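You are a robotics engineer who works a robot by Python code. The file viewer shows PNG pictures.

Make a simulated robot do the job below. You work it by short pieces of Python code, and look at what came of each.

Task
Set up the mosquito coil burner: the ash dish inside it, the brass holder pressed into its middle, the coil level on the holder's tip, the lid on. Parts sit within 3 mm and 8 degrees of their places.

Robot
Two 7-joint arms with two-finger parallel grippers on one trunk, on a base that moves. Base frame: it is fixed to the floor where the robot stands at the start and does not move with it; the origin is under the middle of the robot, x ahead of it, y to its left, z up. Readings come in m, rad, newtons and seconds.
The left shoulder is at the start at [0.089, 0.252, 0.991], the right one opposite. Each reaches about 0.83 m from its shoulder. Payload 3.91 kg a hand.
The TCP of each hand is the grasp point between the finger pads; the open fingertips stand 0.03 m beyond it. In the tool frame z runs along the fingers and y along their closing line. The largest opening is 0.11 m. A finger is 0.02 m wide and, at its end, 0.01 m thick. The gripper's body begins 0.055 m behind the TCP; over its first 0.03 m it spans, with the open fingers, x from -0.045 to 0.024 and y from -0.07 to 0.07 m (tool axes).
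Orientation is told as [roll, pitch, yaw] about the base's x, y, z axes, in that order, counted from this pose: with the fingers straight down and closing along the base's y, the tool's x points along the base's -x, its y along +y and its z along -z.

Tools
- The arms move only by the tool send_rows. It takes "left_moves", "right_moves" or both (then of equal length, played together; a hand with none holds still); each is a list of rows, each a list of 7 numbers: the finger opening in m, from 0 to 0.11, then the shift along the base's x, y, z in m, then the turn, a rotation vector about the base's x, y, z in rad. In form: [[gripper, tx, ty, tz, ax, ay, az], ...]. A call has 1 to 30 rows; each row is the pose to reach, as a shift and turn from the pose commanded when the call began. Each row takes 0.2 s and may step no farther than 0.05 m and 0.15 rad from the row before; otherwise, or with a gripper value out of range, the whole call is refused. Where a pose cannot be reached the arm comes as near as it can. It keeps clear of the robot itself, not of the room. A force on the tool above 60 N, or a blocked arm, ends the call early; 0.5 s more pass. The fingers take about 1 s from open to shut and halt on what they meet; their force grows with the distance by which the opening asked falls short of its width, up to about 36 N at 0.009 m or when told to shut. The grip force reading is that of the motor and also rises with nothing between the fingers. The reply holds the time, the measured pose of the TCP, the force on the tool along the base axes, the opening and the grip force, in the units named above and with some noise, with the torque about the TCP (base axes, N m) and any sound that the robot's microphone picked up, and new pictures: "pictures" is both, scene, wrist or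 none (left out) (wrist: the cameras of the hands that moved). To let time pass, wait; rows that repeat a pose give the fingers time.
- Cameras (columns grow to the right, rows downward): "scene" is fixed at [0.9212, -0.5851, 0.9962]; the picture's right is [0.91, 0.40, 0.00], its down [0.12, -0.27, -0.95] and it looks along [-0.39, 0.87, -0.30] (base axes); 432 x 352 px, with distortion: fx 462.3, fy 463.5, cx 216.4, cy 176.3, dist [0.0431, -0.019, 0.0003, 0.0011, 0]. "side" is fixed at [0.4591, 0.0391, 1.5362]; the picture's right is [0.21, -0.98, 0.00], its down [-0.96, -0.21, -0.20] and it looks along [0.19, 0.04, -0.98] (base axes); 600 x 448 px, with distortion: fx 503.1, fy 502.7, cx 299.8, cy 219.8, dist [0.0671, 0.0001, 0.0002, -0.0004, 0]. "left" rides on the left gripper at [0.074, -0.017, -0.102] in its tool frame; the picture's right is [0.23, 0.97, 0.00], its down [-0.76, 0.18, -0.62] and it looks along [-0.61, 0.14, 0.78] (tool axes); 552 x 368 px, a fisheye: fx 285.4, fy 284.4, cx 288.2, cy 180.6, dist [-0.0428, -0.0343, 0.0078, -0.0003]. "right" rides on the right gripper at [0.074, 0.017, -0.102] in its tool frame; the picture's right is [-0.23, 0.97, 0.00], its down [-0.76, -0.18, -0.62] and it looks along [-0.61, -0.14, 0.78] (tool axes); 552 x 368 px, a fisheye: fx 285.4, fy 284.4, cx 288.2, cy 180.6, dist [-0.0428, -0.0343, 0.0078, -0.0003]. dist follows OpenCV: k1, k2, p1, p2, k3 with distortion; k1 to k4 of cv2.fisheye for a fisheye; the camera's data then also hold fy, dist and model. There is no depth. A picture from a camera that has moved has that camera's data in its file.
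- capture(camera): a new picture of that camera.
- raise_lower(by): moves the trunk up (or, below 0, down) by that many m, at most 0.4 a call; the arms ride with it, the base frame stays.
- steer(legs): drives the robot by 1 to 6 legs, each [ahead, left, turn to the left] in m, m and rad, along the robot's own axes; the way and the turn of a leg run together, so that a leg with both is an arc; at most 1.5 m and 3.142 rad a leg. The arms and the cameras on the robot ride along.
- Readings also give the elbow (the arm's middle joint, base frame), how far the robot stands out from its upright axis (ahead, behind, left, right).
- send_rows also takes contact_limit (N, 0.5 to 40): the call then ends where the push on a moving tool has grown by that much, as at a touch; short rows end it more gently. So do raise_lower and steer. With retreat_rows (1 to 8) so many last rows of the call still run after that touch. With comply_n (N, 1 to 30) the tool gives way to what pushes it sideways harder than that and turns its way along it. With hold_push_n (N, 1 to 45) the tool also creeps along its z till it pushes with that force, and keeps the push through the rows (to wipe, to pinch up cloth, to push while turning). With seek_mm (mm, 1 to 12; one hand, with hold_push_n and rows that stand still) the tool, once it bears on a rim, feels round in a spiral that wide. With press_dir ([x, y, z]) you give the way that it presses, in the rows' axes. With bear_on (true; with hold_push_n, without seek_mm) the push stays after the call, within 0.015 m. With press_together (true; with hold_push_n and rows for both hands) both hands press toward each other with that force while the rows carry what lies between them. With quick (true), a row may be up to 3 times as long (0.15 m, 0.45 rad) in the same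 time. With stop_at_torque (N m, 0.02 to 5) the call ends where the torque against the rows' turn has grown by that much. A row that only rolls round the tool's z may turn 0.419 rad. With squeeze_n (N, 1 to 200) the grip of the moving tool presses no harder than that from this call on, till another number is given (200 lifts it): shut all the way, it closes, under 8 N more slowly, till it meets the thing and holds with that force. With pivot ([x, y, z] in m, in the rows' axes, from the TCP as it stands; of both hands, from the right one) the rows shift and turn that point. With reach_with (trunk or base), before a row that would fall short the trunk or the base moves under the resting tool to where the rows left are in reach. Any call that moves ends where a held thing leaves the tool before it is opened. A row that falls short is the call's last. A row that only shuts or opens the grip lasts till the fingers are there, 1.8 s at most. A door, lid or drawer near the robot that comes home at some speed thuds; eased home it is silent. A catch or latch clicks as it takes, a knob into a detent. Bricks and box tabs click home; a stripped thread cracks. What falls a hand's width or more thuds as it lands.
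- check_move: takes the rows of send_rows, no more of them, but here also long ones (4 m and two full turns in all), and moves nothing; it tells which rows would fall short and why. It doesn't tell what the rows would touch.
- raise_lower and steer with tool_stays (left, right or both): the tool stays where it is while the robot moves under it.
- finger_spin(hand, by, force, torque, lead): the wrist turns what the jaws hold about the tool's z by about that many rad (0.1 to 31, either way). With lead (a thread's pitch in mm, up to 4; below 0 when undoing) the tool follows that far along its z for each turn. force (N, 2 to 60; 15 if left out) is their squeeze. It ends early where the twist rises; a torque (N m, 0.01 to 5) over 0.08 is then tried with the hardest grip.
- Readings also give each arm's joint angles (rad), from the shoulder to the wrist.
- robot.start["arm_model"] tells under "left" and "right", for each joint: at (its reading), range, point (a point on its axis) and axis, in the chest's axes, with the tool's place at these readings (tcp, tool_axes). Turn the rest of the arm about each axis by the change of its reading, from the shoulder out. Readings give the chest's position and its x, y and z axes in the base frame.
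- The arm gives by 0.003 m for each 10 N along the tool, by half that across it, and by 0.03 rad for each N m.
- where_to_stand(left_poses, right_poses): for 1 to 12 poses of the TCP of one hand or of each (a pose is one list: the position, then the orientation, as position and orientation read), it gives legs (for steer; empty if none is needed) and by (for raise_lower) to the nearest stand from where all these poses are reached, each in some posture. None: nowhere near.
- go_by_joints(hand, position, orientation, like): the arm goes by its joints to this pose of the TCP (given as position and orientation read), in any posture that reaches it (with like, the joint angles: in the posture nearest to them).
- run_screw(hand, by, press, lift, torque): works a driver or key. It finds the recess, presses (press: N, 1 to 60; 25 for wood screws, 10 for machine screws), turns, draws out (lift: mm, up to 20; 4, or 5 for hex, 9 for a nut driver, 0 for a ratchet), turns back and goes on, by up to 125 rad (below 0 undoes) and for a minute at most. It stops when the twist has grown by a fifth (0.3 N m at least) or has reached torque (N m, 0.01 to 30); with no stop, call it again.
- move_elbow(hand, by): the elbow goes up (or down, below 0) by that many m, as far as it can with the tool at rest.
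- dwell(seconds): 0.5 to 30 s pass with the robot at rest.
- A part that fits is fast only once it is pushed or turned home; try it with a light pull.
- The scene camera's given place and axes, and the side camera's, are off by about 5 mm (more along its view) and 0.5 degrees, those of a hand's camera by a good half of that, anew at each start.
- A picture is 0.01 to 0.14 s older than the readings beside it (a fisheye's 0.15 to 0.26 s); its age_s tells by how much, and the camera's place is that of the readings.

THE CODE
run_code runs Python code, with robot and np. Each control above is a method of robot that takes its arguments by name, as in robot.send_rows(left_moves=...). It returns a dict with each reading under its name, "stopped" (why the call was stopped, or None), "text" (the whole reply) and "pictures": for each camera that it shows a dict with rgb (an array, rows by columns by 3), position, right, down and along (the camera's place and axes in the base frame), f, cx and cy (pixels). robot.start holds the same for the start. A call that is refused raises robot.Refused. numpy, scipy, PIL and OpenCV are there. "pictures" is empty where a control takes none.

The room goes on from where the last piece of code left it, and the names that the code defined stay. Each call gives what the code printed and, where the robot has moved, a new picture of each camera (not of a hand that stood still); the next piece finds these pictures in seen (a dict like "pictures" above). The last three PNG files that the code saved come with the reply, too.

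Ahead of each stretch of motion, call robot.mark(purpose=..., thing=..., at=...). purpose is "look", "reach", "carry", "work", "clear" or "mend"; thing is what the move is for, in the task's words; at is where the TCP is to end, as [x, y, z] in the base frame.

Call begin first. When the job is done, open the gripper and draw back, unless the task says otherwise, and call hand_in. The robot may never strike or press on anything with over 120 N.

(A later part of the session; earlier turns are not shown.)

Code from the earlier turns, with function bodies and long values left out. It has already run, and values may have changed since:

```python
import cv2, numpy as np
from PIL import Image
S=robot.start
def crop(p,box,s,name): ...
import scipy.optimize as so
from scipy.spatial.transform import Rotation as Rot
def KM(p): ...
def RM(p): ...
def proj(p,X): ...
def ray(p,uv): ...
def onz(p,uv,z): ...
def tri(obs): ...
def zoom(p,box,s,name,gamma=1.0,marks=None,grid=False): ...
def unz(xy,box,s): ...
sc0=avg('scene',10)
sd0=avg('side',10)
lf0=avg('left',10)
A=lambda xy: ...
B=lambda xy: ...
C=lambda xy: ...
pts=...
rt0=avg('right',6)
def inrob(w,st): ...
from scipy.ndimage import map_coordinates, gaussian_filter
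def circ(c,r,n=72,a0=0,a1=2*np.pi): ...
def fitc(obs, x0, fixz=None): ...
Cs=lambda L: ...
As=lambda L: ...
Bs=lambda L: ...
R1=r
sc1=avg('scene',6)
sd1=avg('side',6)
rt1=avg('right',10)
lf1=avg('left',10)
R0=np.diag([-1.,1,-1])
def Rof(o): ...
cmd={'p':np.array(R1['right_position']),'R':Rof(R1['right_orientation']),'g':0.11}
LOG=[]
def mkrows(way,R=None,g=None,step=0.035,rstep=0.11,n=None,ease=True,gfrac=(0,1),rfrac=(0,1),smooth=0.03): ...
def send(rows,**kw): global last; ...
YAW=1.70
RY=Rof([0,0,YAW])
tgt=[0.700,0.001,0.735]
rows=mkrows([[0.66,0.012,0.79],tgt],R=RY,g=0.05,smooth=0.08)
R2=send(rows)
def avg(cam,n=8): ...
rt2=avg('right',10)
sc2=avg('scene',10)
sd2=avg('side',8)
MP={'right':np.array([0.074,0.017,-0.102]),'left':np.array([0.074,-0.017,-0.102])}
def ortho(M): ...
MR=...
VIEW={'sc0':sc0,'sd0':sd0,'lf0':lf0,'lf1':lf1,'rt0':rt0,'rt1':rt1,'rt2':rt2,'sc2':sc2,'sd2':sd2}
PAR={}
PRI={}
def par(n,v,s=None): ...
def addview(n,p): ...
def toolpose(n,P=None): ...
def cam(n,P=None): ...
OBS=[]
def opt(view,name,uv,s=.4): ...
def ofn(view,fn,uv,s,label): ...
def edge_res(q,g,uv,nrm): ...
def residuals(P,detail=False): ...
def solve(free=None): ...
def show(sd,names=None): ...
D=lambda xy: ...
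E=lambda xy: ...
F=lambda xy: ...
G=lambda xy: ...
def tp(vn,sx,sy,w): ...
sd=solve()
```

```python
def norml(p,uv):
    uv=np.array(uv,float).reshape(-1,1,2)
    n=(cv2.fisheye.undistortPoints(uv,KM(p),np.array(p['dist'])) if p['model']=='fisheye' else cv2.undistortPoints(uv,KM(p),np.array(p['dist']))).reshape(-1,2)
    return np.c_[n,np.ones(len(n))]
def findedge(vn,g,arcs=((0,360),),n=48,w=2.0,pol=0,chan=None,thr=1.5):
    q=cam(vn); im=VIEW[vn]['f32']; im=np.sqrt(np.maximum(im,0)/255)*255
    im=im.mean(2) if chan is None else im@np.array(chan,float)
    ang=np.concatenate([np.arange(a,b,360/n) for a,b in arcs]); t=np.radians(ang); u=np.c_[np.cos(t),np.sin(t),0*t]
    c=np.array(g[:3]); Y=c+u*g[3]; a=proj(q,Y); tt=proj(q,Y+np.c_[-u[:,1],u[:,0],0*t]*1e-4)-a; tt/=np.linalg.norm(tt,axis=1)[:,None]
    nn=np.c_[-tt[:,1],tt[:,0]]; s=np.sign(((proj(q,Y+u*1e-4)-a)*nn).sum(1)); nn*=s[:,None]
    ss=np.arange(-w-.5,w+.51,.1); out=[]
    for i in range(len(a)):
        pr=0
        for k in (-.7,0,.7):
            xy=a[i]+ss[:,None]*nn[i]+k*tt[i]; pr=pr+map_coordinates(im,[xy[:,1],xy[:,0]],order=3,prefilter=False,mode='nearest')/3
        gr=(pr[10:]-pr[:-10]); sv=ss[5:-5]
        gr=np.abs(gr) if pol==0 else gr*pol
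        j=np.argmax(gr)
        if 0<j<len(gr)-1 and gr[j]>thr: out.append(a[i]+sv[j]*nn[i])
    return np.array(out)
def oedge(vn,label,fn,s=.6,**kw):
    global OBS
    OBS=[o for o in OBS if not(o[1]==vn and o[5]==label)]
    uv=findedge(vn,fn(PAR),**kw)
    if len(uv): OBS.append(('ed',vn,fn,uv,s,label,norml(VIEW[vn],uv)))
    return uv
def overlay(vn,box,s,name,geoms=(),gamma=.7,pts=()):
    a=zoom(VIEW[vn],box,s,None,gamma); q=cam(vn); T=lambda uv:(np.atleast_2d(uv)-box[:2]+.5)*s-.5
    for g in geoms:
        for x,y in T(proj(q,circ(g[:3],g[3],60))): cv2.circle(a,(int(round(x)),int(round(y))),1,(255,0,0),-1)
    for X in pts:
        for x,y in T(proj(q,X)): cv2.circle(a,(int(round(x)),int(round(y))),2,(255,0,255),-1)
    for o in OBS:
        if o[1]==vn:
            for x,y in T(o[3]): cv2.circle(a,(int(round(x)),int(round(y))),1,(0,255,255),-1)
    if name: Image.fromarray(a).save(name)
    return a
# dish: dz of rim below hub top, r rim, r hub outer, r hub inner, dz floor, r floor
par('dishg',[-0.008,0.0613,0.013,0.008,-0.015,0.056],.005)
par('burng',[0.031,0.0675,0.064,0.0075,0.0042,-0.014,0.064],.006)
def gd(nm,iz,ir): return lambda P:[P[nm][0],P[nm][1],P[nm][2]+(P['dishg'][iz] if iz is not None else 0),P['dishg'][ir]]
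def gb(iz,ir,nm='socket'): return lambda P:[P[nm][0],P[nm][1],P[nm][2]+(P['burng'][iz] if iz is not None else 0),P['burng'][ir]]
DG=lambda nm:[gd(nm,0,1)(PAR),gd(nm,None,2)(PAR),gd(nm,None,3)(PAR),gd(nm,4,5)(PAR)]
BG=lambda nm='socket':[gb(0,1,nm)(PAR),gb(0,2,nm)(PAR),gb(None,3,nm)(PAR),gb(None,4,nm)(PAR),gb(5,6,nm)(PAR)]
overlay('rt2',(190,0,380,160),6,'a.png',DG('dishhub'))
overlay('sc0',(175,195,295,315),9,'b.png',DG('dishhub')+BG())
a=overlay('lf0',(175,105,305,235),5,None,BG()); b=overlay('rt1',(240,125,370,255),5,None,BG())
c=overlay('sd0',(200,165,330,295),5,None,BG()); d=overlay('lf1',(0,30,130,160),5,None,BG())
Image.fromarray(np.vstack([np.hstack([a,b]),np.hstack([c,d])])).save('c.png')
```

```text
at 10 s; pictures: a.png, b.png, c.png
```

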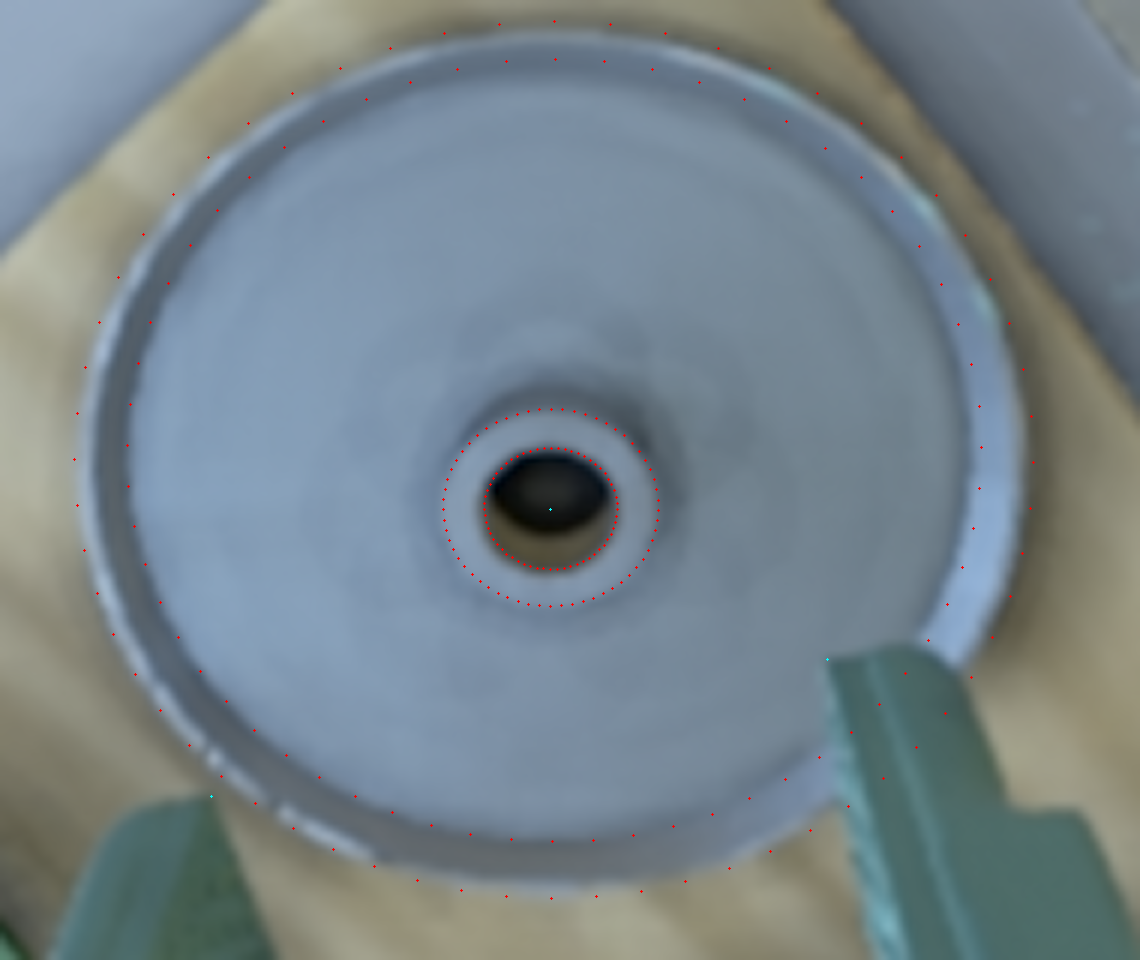

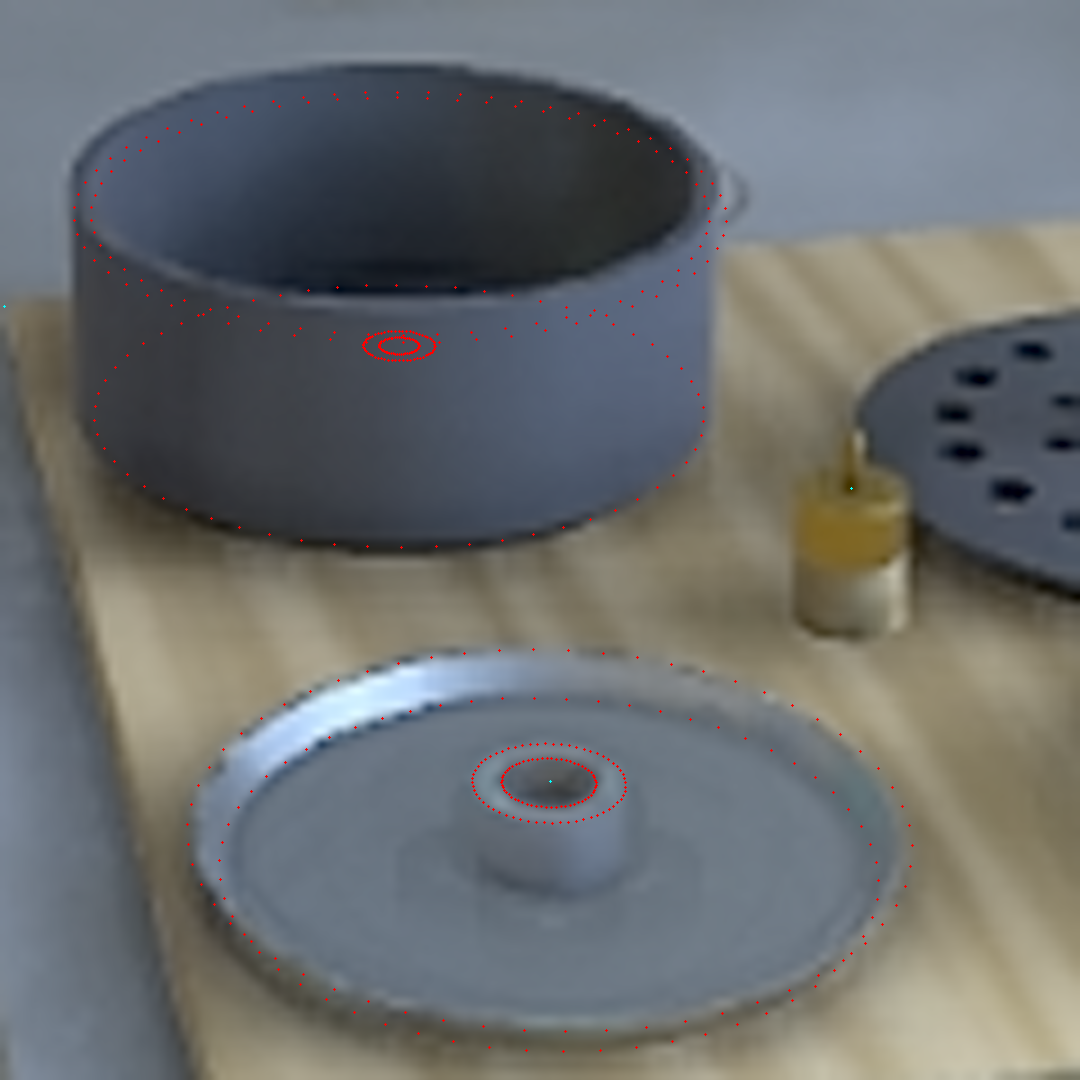

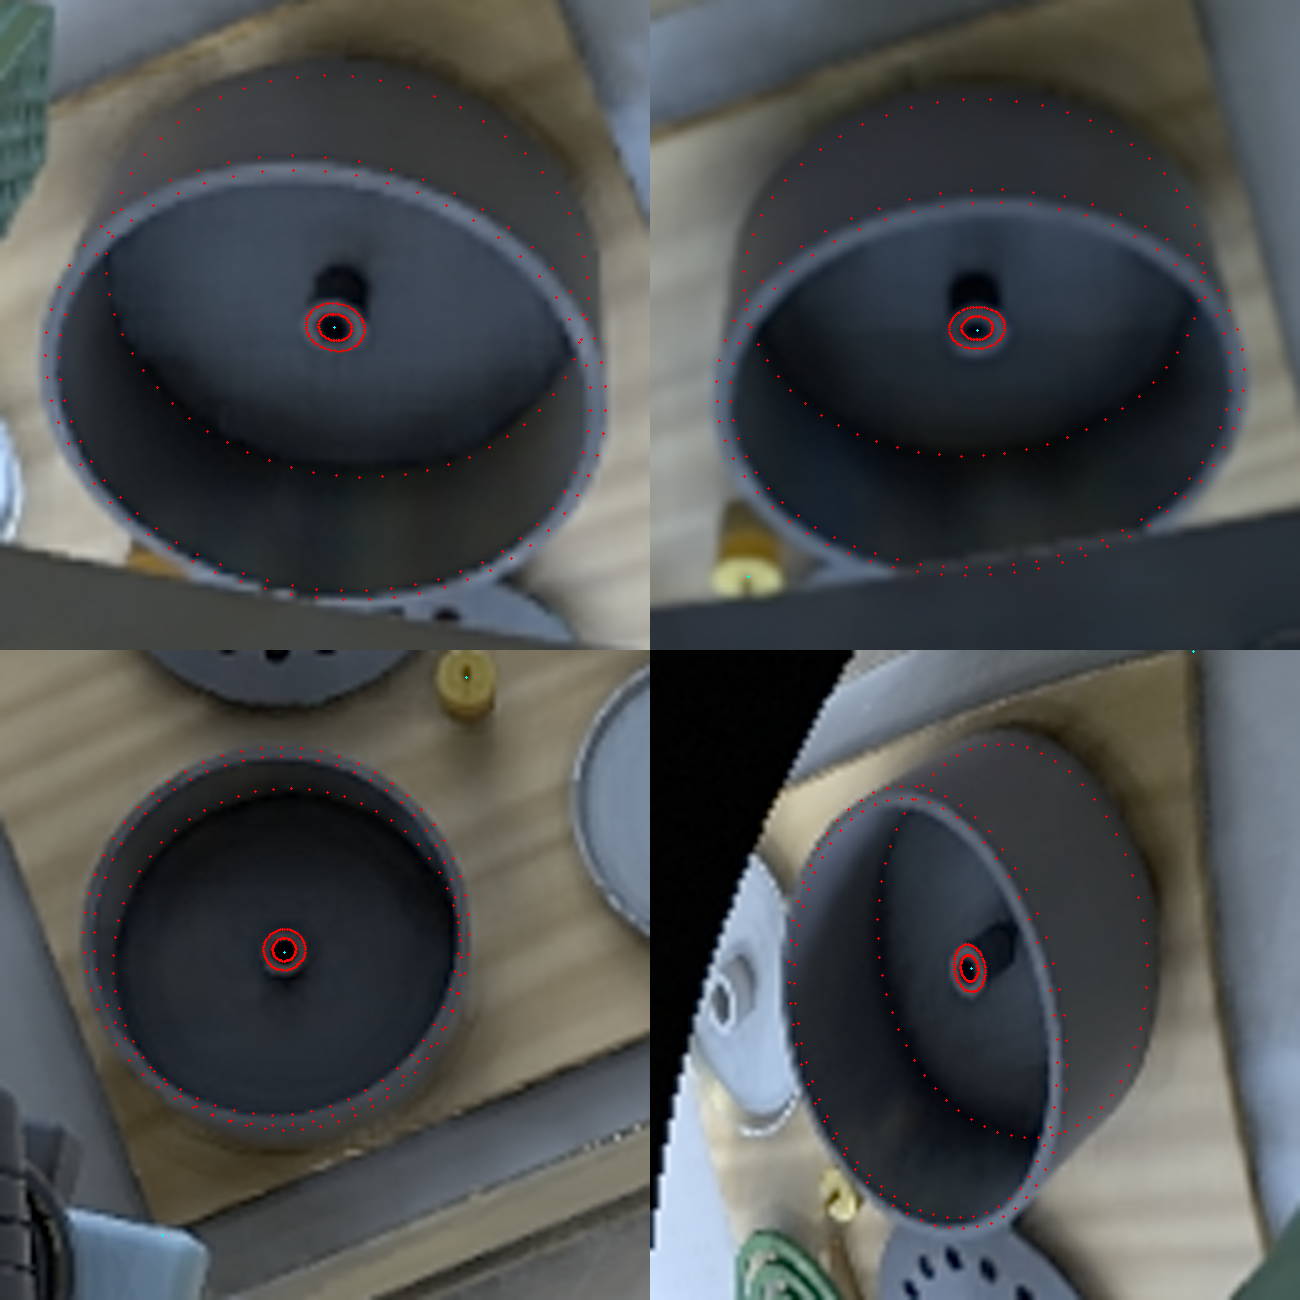

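```python
PAR['burng'][0]=0.035; PAR['dishg'][1]=0.060; PAR['dishg'][5]=0.055
BR=(-1,0,1)
def alledges(w):
    oedge('rt2','dishrim',gd('dishhub',0,1),arcs=((-160,120),),chan=BR,pol=-1,w=w)
    oedge('sd0','dishrim',gd('dishhub',0,1),chan=BR,pol=-1,w=w)
    oedge('sc0','dishrim',gd('dishhub',0,1),arcs=((10,210),),chan=BR,pol=-1,w=w)
    oedge('rt2','hubin',gd('dishhub',None,3),pol=1,w=w,n=24)
    oedge('rt2','dishfloor',gd('dishhub',4,5),arcs=((-110,100),),pol=-1,w=w)
    for v,arcs in [('lf0',((50,290),)),('rt1',((60,320),)),('lf1',((0,360),))]:
        oedge(v,'rimin',gb(0,2),arcs=arcs,pol=1,w=w)
    for v,arcs in [('lf0',((130,230),)),('rt1',((140,240),)),('lf1',((70,180),))]:
        oedge(v,'rimout',gb(0,1),arcs=arcs,pol=-1,w=w)
    oedge('sc0','rimout',gb(0,1),arcs=((40,200),),pol=1,w=w)
    oedge('sc0','rimin',gb(0,2),arcs=((250,380),),pol=1,w=w)
    oedge('sd0','rimout',gb(0,1),arcs=((-80,100),),chan=BR,pol=-1,w=w)
    oedge('sd0','rimin',gb(0,2),arcs=((0,360),),pol=1,w=w)
alledges(3); sd=solve(); alledges(1.5); sd=solve(); show(sd); _=residuals(PAR,True)
a=overlay('lf0',(175,105,305,235),5,None,BG()); b=overlay('rt1',(240,125,370,255),5,None,BG())
c=overlay('sd0',(200,165,330,295),5,None,BG()); d=overlay('sc0',(170,190,300,320),5,None,BG()+DG('dishhub'))
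Image.fromarray(np.vstack([np.hstack([a,b]),np.hstack([c,d])])).save('c.png')
print(toolpose('rt2'))
```

```text
m_scene [  1.8   0.3 -10.2   1.8  -5.3   3.3] +- [2.4 2.2 3.  2.7 3.  2.9]
m_side [ 0.6  0.   1.6  4.6 -0.3 -2.7] +- [3.1 3.1 2.7 3.4 3.4 2.9]
m_left [-0.6 -0.5 -4.   3.6 -6.4 -1.3] +- [1.2 1.2 1.4 3.1 2.9 2.7]
m_right [ 4.  -1.1  8.6  3.6 -5.3 -2.4] +- [0.5 0.6 1.  2.7 2.7 2.5]
v_lf0 [-0.   1.1  0.1  0.8 -0.   0.6] +- [0.6 0.8 0.6 1.5 1.5 1.5]
v_lf1 [ 0.4 -1.1 -0.   0.2 -0.2 -0.2] +- [0.6 0.8 0.6 1.4 1.4 1.4]
v_rt0 [-0.  0.  0. -0. -0. -0.] +- [0.6 0.6 0.6 1.5 1.5 1.5]
v_rt1 [-0.7  0.  -0.1 -0.4  0.4  0.6] +- [0.6 0.5 0.5 1.5 1.4 1.5]
v_rt2 [ 0.2  0.   0.   1.   0.6 -0.5] +- [0.6 0.5 0.5 1.6 1.5 1.5]
dishhub [700.5   1.5 630.9] +- [0.6 0.7 1.1]
holdertop [720.3 108.4 640.8] +- [0.7 0.9 1.3]
knobtop [766.9 190.8 650.1] +- [1.  1.1 1.4]
coilhole [833.8  79.9 631.4] +- [1.  1.  1.3]
coilend [853.8  31.2 629.6] +- [1.3 1.3 1.6]
rail1 [874.5 156.9 625.8] +- [1.5 1.9 2.1]
rail2 [900.7 119.1 625.6] +- [1.5 1.9 2. ]
cornerFR [948.8  84.7 612.8] +- [1.6 1.6 1.8]
cornerNR [685.5 -95.6 612.5] +- [1.3 1.5 1.8]
cornerNL [499.2 175.  611.6] +- [1.  1.  1.9]
cornerFL [762.7 352.3 616.5] +- [1.7 2.2 2.6]
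socket [606.3 151.3 636.4] +- [0.7 0.7 1.3]
fing [ 9.4 29.9  1. ] +- [0.2 0.5 0.3]
dishg [ -8.5  61.7  13.    8.2 -14.2  55.5] +- [0.4 0.2 5.  0.1 0.6 0.3]
burng [ 34.5  68.   63.5   7.5   4.2 -14.   64. ] +- [0.6 0.2 0.2 6.  6.  6.  6. ]
sc0 dishhub [-0.16 -0.12]
sd0 dishhub [ 0.05 -0.28]
sc0 holdertop [-0.21  0.56]
sd0 holdertop [0.14 0.13]
sc0 knobtop [-0.31  0.1 ]
sd0 knobtop [-0.04 -0.33]
sc0 coilhole [-0.22  0.07]
sd0 coilhole [-0.18 -0.09]
sc0 coilend [-0.29  0.07]
sd0 coilend [-0.23 -0.32]
sc0 rail1 [-0.26  0.11]
sd0 rail1 [-0.03 -0.32]
sc0 rail2 [-0.08  0.04]
sd0 rail2 [-0.01 -0.11]
sc0 cornerFR [-0.02 -0.02]
sd0 cornerFR [-0.38  0.18]
sc0 cornerNR [ 0.42 -0.07]
sd0 cornerNR [0.18 0.55]
sc0 cornerNL [-0.13  0.49]
sd0 cornerNL [-0.63 -0.42]
lf0 cornerNL [0.46 0.28]
sc0 cornerFL [ 0.3  -0.12]
sd0 cornerFL [0.03 0.28]
sd0 socket [-0.05 -0.09]
lf0 socket [-0.15 -0.1 ]
rt2 dishhub [-0.23  0.63]
rt2 holdertop [-0.04  0.29]
rt2 coilhole [-0.13 -0.01]
rt2 coilend [-0.15 -0.11]
rt2 cornerFR [-0.49 -0.17]
rt1 socket [-0.22 -0.14]
rt1 dishhub [0.37 0.36]
rt1 holdertop [0.02 0.31]
rt1 cornerNL [-0.33 -0.26]
lf1 socket [-0.87  0.17]
lf1 cornerNL [-1.19 -1.08]
rt2 f+- [ 0.11 -0.33]
rt2 f-- [0.3  0.16]
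rt2 f++ [-0.27  0.44]
sc2 f++ [-0.52 -0.49]
sc2 f+- [ 0.03 -0.14]
rt1 f+- [ 0.18 -0.54]
rt1 f-- [0.77 0.73]
rt1 f++ [-1.41  0.32]
rt2 dishrim ('n', 38, 'mean', np.float64(0.0), 'rms', np.float64(0.28))
sd0 dishrim ('n', 48, 'mean', np.float64(0.05), 'rms', np.float64(0.23))
sc0 dishrim ('n', 27, 'mean', np.float64(-0.09), 'rms', np.float64(0.29))
rt2 hubin ('n', 24, 'mean', np.float64(-0.0), 'rms', np.float64(0.25))
rt2 dishfloor ('n', 26, 'mean', np.float64(-0.02), 'rms', np.float64(0.34))
lf0 rimin ('n', 32, 'mean', np.float64(0.01), 'rms', np.float64(0.14))
rt1 rimin ('n', 34, 'mean', np.float64(-0.14), 'rms', np.float64(0.23))
lf1 rimin ('n', 46, 'mean', np.float64(0.21), 'rms', np.float64(0.52))
lf0 rimout ('n', 14, 'mean', np.float64(-0.06), 'rms', np.float64(0.12))
rt1 rimout ('n', 14, 'mean', np.float64(0.15), 'rms', np.float64(0.25))
lf1 rimout ('n', 14, 'mean', np.float64(0.08), 'rms', np.float64(0.17))
sc0 rimout ('n', 22, 'mean', np.float64(-0.11), 'rms', np.float64(0.2))
sc0 rimin ('n', 18, 'mean', np.float64(-0.11), 'rms', np.float64(0.21))
sd0 rimout ('n', 24, 'mean', np.float64(-0.06), 'rms', np.float64(0.18))
sd0 rimin ('n', 44, 'mean', np.float64(0.04), 'rms', np.float64(0.18))
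(array([0.7008654 , 0.00284548, 0.73635852]), array([[ 0.13485516, -0.99084737, -0.00596425],
       [-0.99086479, -0.13484642, -0.00184648],
       [ 0.00102532,  0.00615877, -0.99998051]]))
at 10 s; pictures: c.png
```

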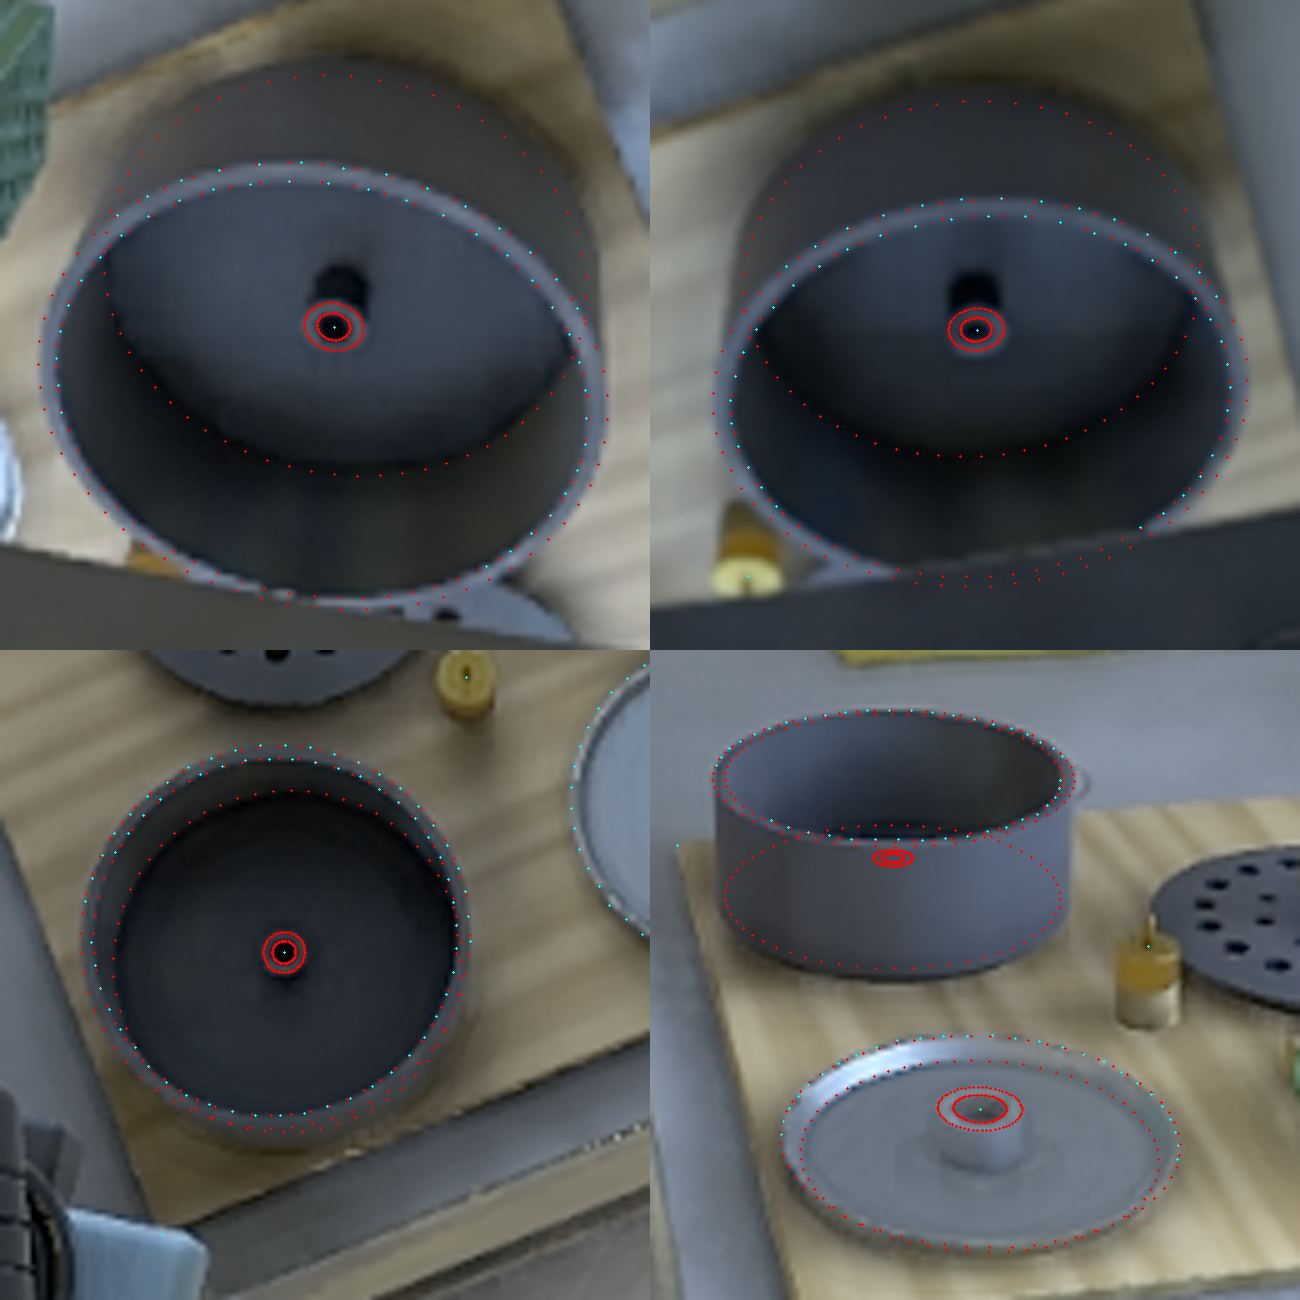

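```python
tgt=[0.7000,0.0005,0.6525]
robot.mark(purpose="reach",thing="ash dish",at=tgt)
R3=send(mkrows([tgt],g=0.04,n=7))
rt3=avg('right',10); sc3=avg('scene',8); addview('rt3',rt3); addview('sc3',sc3)
print(toolpose('rt3'))
overlay('rt3',(130,30,440,270),4,'a.png',DG('dishhub'))
overlay('sc3',(185,220,305,320),9,'b.png',DG('dishhub'))
```

```text
time_s: 11.7
right_position: [0.6996, 0.0004, 0.6526]
right_orientation: [0.003, 0.003, 1.703]
right_ft_force: [-0.5, 0.5, -0.5]
right_ft_torque: [-0.04, 0.0, 0.0]
right_gripper_width: 0.0402
right_grip_force: 0.0
right_joint angles: [1.777, 0.874, -1.414, 1.628, 1.292, -1.419, -0.485]
right_elbow: [0.5684, -0.2734, 0.8974]
right joints allow a turn about the tool's z of: [3.491, -2.443]
chest position: [0.142, 0.0588, 1.0027]
stops so far: 1
cmd [7.000e-01 5.000e-04 6.525e-01] [0.  0.  1.7]
(array([6.99324118e-01, 1.80231710e-04, 6.51955473e-01]), array([[ 0.13224932, -0.99121553, -0.00137349],
       [-0.99121223, -0.13224457, -0.00311403],
       [ 0.00290503,  0.00177325, -0.99999421]]))
at 12 s; pictures: scene, right, side, a.png, b.png
```

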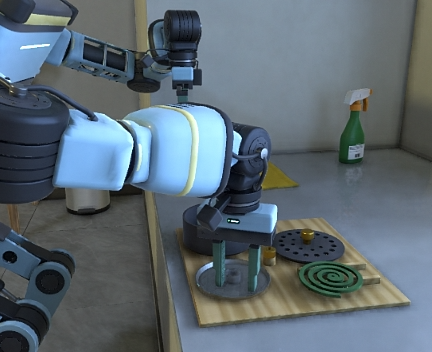

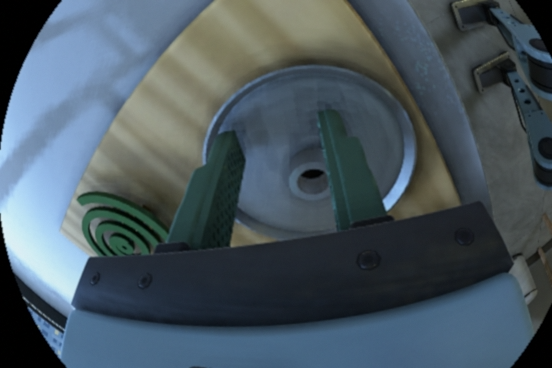

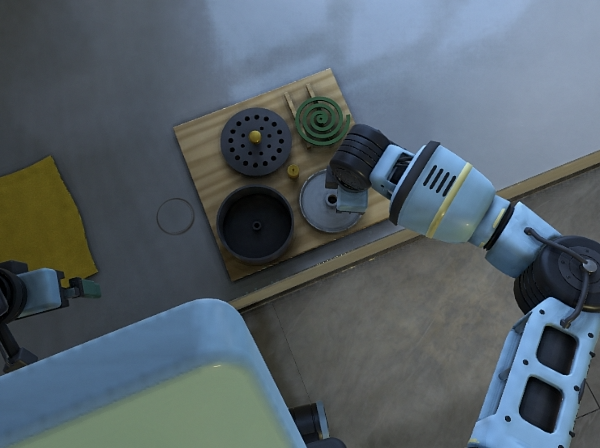

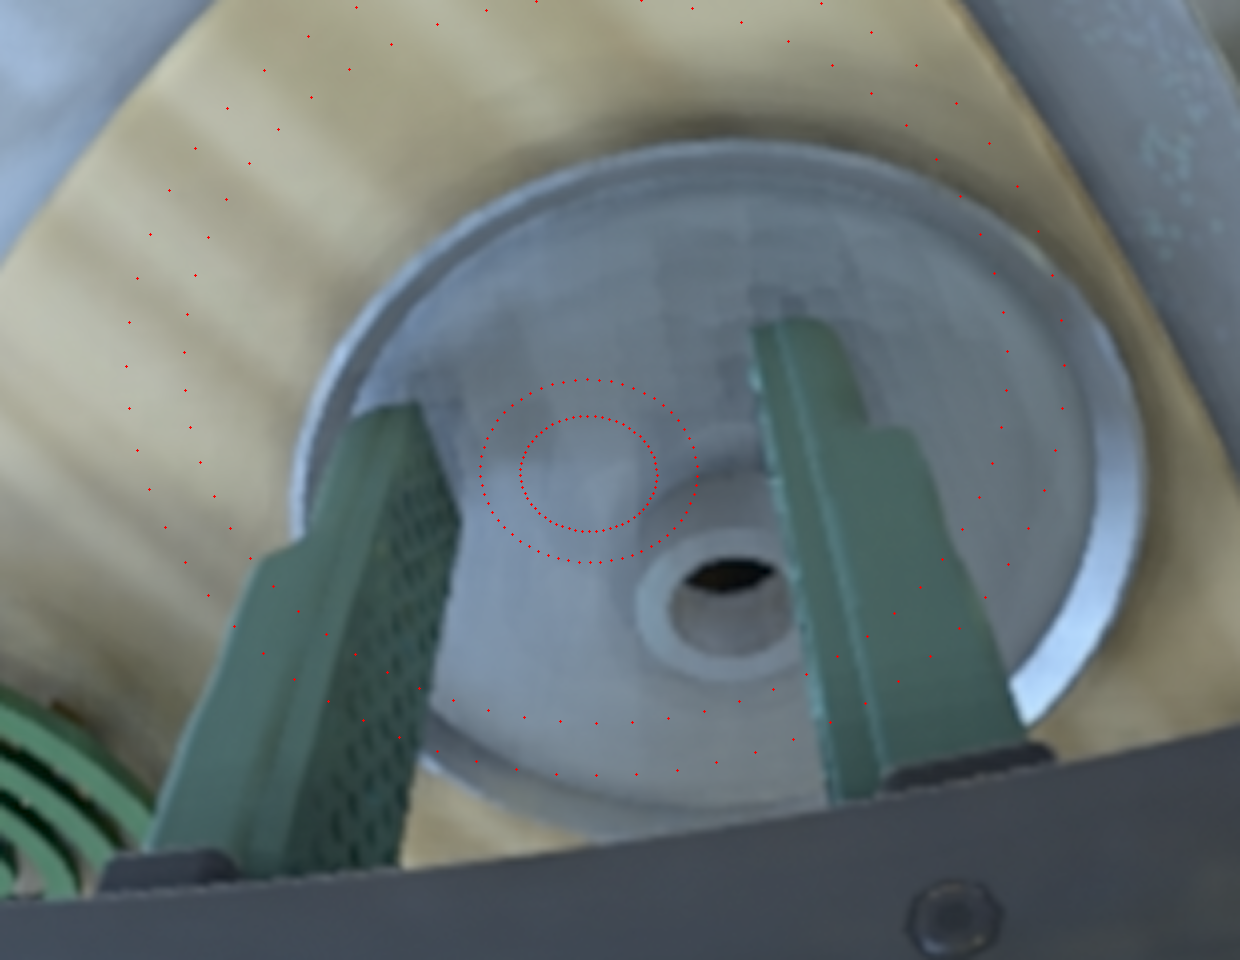

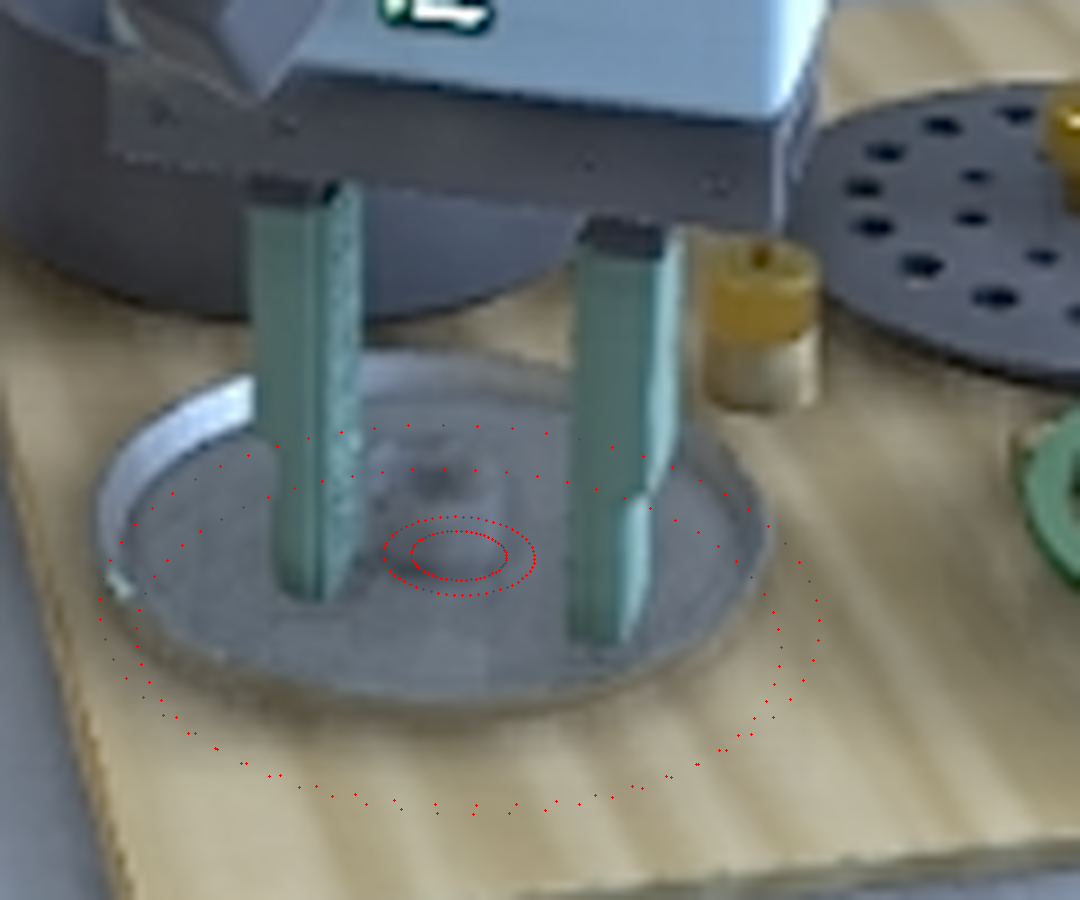

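```python
print(R3['text'])
sd3=avg('side',8); addview('sd3',sd3)
H=lambda xy: unz(xy,(130,30),4)
X=onz(cam('rt3'),H((733,607)),PAR['dishhub'][2])[0]; print(X)
par('dish2',X); opt('rt3','dish2',H((733,607)),1.5)
for w in (4,1.5):
    oedge('rt3','dishrim',gd('dish2',0,1),arcs=((-200,-20),),chan=BR,pol=-1,w=w)
    oedge('rt3','dishfloor',gd('dish2',4,5),arcs=((-200,-30),),pol=-1,w=w)
    oedge('sd3','dishrim',gd('dish2',0,1),arcs=((20,250),),chan=BR,pol=-1,w=w)
    sd=solve(['dish2','v_rt3'])
ofn('rt3',tp('rt3',1,-1,.04),H((416,402)),.7,'f+-'); ofn('rt3',tp('rt3',-1,-1,.04),H((462,520)),1,'f--'); ofn('rt3',tp('rt3',1,1,.04),H((751,326)),.7,'f++')
I=lambda xy: unz(xy,(185,220),9)
ofn('sc3',tp('rt3',1,1,.04),I((325,601)),.6,'f++'); ofn('sc3',tp('rt3',1,-1,.04),I((566,640)),.6,'f+-')
sd=solve(); show(sd)
overlay('rt3',(130,30,440,270),4,'a.png',DG('dish2'))
overlay('sd3',(210,80,400,270),5,'b.png',DG('dish2')+BG(),pts=[PAR['knobtop'],PAR['coilhole'],PAR['holdertop']])
dif=np.abs(sd3['f32']-sd0['f32']).mean(2); Image.fromarray(np.clip(dif*6,0,255).astype(np.uint8)).resize((1200,896)).save('c.png')
print(toolpose('rt3'))
```

```text
time_s: 11.7
left_position: [0.4106, 0.3902, 0.8178]
left_orientation: [0.0, 0.001, 0.465]
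left_ft_force: [-0.4, 0.0, -1.3]
left_ft_torque: [0.02, 0.01, -0.03]
left_gripper_width: 0.1101
left_grip_force: 0.1
left_joint angles: [1.745, 0.648, -0.963, 2.061, 1.379, -2.011, 1.26]
left_elbow: [0.1937, 0.5711, 0.8811]
right_position: [0.6996, 0.0004, 0.6526]
right_orientation: [0.003, 0.003, 1.703]
right_ft_force: [-0.5, 0.5, -0.5]
right_ft_torque: [-0.04, 0.0, 0.0]
right_gripper_width: 0.0402
right_grip_force: 0.0
right_joint angles: [1.777, 0.874, -1.414, 1.628, 1.292, -1.419, -0.485]
right_elbow: [0.5684, -0.2734, 0.8974]
right joints allow a turn about the tool's z of: [3.491, -2.443]
trunk travel left (down, up): [-0.25, 0.264]
robot x, y, heading: [0.075, 0.0263, 0.467]
stands out: [0.607, 0.321, 0.509, 0.56]
chest position: [0.142, 0.0588, 1.0027]
chest axes: [[0.7212, 0.362, -0.5907], [-0.4486, 0.8937, 0.0], [0.5279, 0.265, 0.8069]]
stops so far: 1
[0.68412545 0.02355888 0.63089938]
m_scene [  0.9   0.7 -11.5   1.8  -6.    1.8] +- [2.3 2.2 2.8 2.7 3.  2.9]
m_side [ 0.4  0.   1.1  5.2 -0.8 -4.2] +- [3.1 3.1 2.6 3.4 3.4 2.9]
m_left [-0.5 -1.  -3.9  3.4 -6.2 -1.6] +- [1.2 1.2 1.3 3.1 2.9 2.7]
m_right [ 3.9 -0.7  8.6  1.3 -5.6 -4.3] +- [0.4 0.5 0.9 2.5 2.5 2.4]
v_lf0 [-0.   1.   0.1  0.7 -0.   0.5] +- [0.6 0.7 0.6 1.5 1.5 1.5]
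v_lf1 [ 0.3 -1.  -0.   0.2 -0.2 -0.2] +- [0.6 0.8 0.6 1.4 1.4 1.4]
v_rt0 [-0. -0.  0. -0. -0.  0.] +- [0.6 0.6 0.6 1.5 1.5 1.5]
v_rt1 [-0.9 -0.1 -0.1 -0.6  0.4  0.6] +- [0.7 0.5 0.5 1.5 1.4 1.5]
v_rt2 [-0.1 -0.5 -0.4  0.6  0.8 -0.5] +- [0.5 0.5 0.5 1.5 1.5 1.5]
dishhub [700.1   1.  630.1] +- [0.5 0.6 0.9]
holdertop [720.1 107.9 640. ] +- [0.6 0.8 1.1]
knobtop [766.9 190.3 649.3] +- [0.9 1.1 1.3]
coilhole [833.7  79.2 630.5] +- [0.8 0.9 1.2]
coilend [853.6  30.5 628.7] +- [1.2 1.2 1.5]
rail1 [874.6 156.2 625. ] +- [1.4 1.9 2. ]
rail2 [900.7 118.3 624.8] +- [1.4 1.8 1.9]
cornerFR [948.8  83.8 611.8] +- [1.4 1.6 1.7]
cornerNR [684.9 -96.3 611.9] +- [1.2 1.5 1.7]
cornerNL [498.8 174.8 611.2] +- [1.  1.  1.8]
cornerFL [762.8 351.9 615.7] +- [1.6 2.2 2.5]
socket [605.9 151.  635.7] +- [0.6 0.6 1.1]
fing [ 9.4 29.9  1.1] +- [0.2 0.5 0.2]
dishg [ -8.4  61.9  13.    8.2 -15.1  55.7] +- [0.4 0.2 5.  0.1 0.5 0.2]
burng [ 34.6  68.   63.5   7.5   4.2 -14.   64. ] +- [0.6 0.2 0.2 6.  6.  6.  6. ]
v_rt3 [ 0.6  0.8  0.4  0.1  0.2 -0.1] +- [0.5 0.5 0.6 1.5 1.5 1.5]
dish2 [684.8  26.7 628.9] +- [0.5 0.6 1.2]
(array([0.699912  , 0.00094524, 0.65239864]), array([[ 0.13213653, -0.99123031, -0.00155276],
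       [-0.99122762, -0.13213145, -0.00301363],
       [ 0.00278203,  0.00193735, -0.99999425]]))
at 12 s; pictures: a.png, b.png, c.png
```

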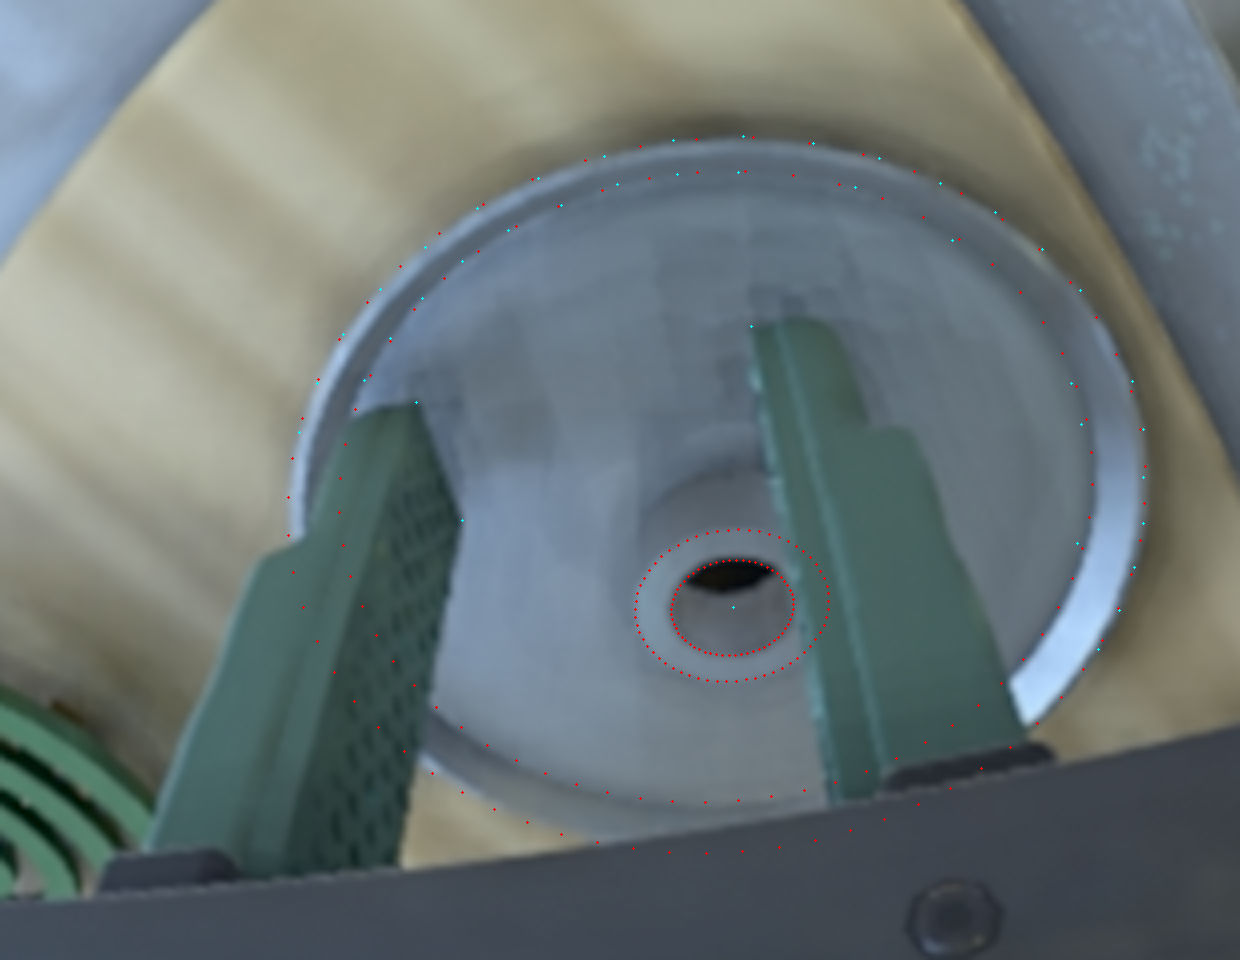

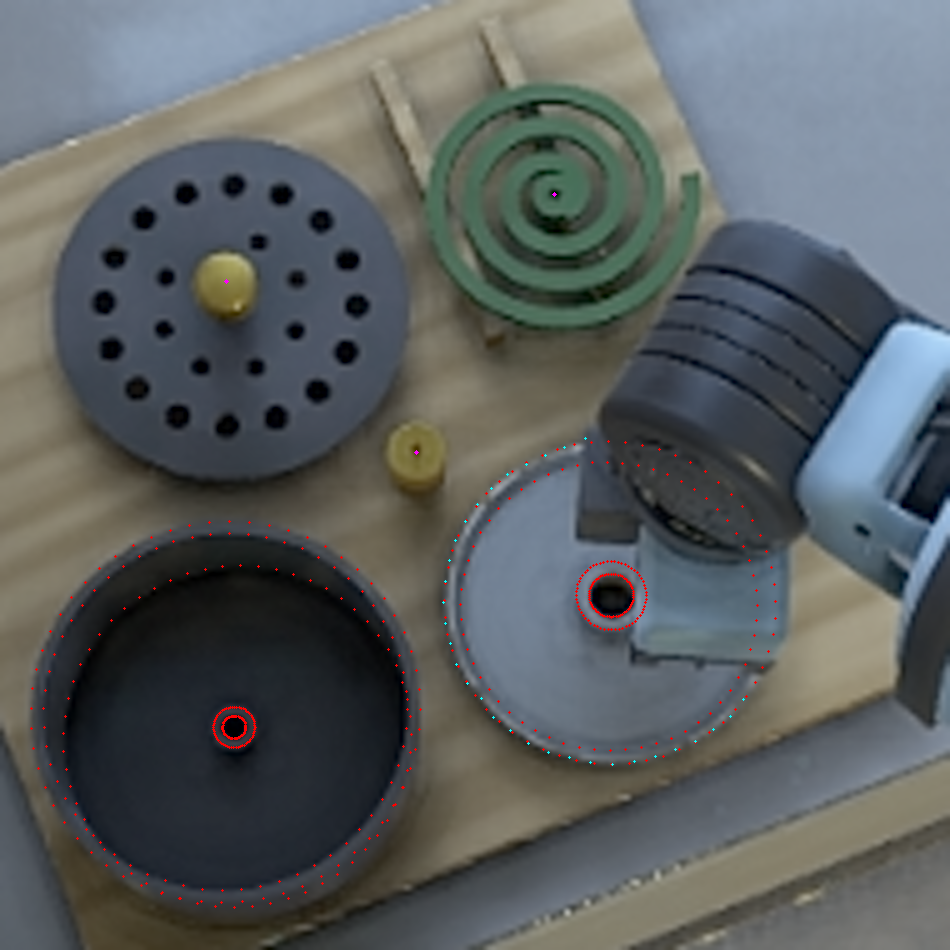

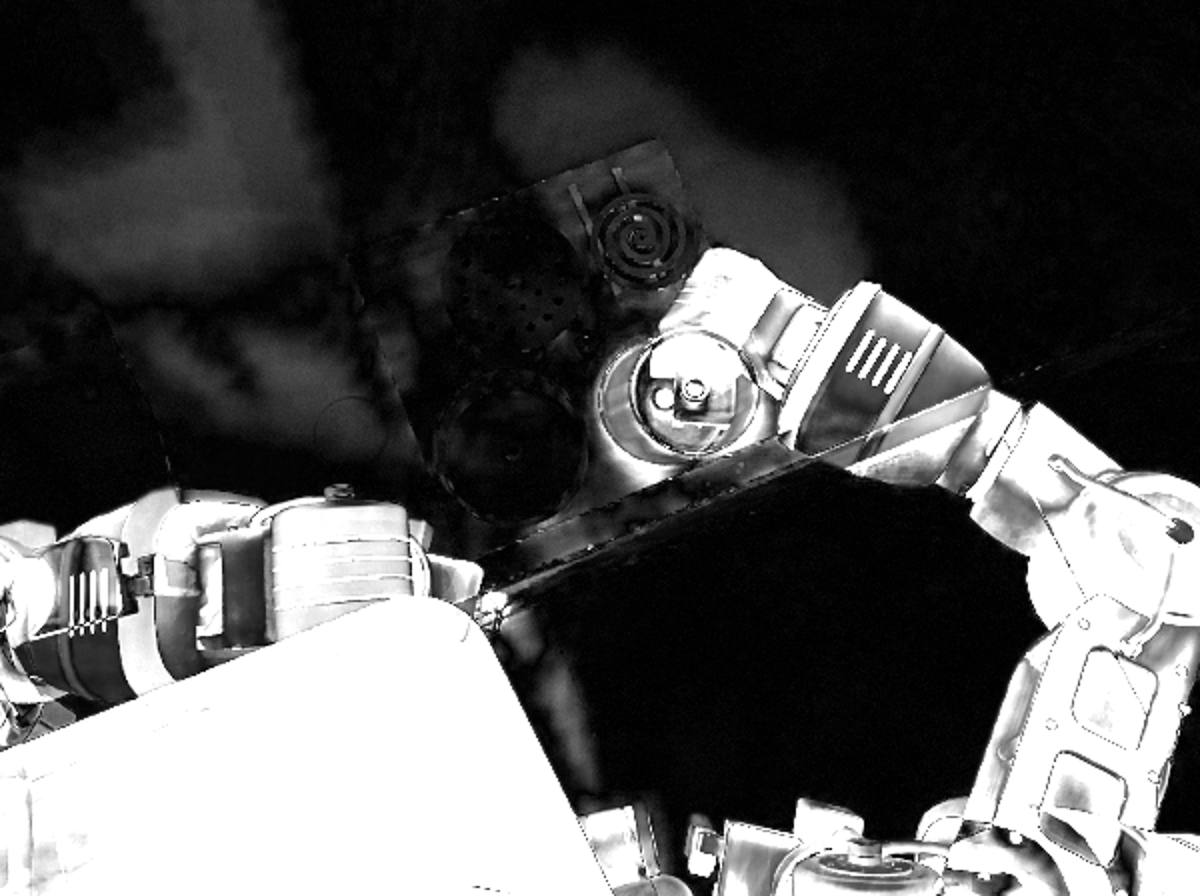

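```python
tgt=[0.6846,0.0262,0.6490]
robot.mark(purpose="mend",thing="ash dish",at=tgt)
R4=send(mkrows([[0.6885,0.004,0.6525],tgt],g=0.042,n=5,smooth=0.012))
rt4=avg('right',10); sc4=avg('scene',8); addview('rt4',rt4); addview('sc4',sc4)
print(toolpose('rt4'))
overlay('rt4',(130,10,440,250),4,'a.png',DG('dish2'))
overlay('sc4',(185,220,305,320),9,'b.png',DG('dish2'))
```

```text
time_s: 13.2
right_position: [0.6849, 0.0268, 0.6486]
right_orientation: [0.001, 0.001, 1.704]
right_ft_force: [-0.8, 0.2, 0.5]
right_ft_torque: [-0.01, -0.01, 0.0]
right_gripper_width: 0.041
right_grip_force: 0.1
right_joint angles: [1.77, 0.819, -1.414, 1.641, 1.267, -1.431, -0.419]
right_elbow: [0.5731, -0.2583, 0.8913]
right joints allow a turn about the tool's z of: [3.491, -2.618]
chest position: [0.142, 0.0587, 1.0027]
stops so far: 1
cmd [0.6846 0.0262 0.649 ] [0.  0.  1.7]
(array([0.6837891 , 0.02859345, 0.64967775]), array([[ 1.33417131e-01, -9.91058294e-01, -1.82377218e-03],
       [-9.91059966e-01, -1.33417120e-01, -1.28252826e-04],
       [-1.16216404e-04,  1.82457872e-03, -9.99998329e-01]]))
at 13 s; pictures: scene, right, side, a.png, b.png
```

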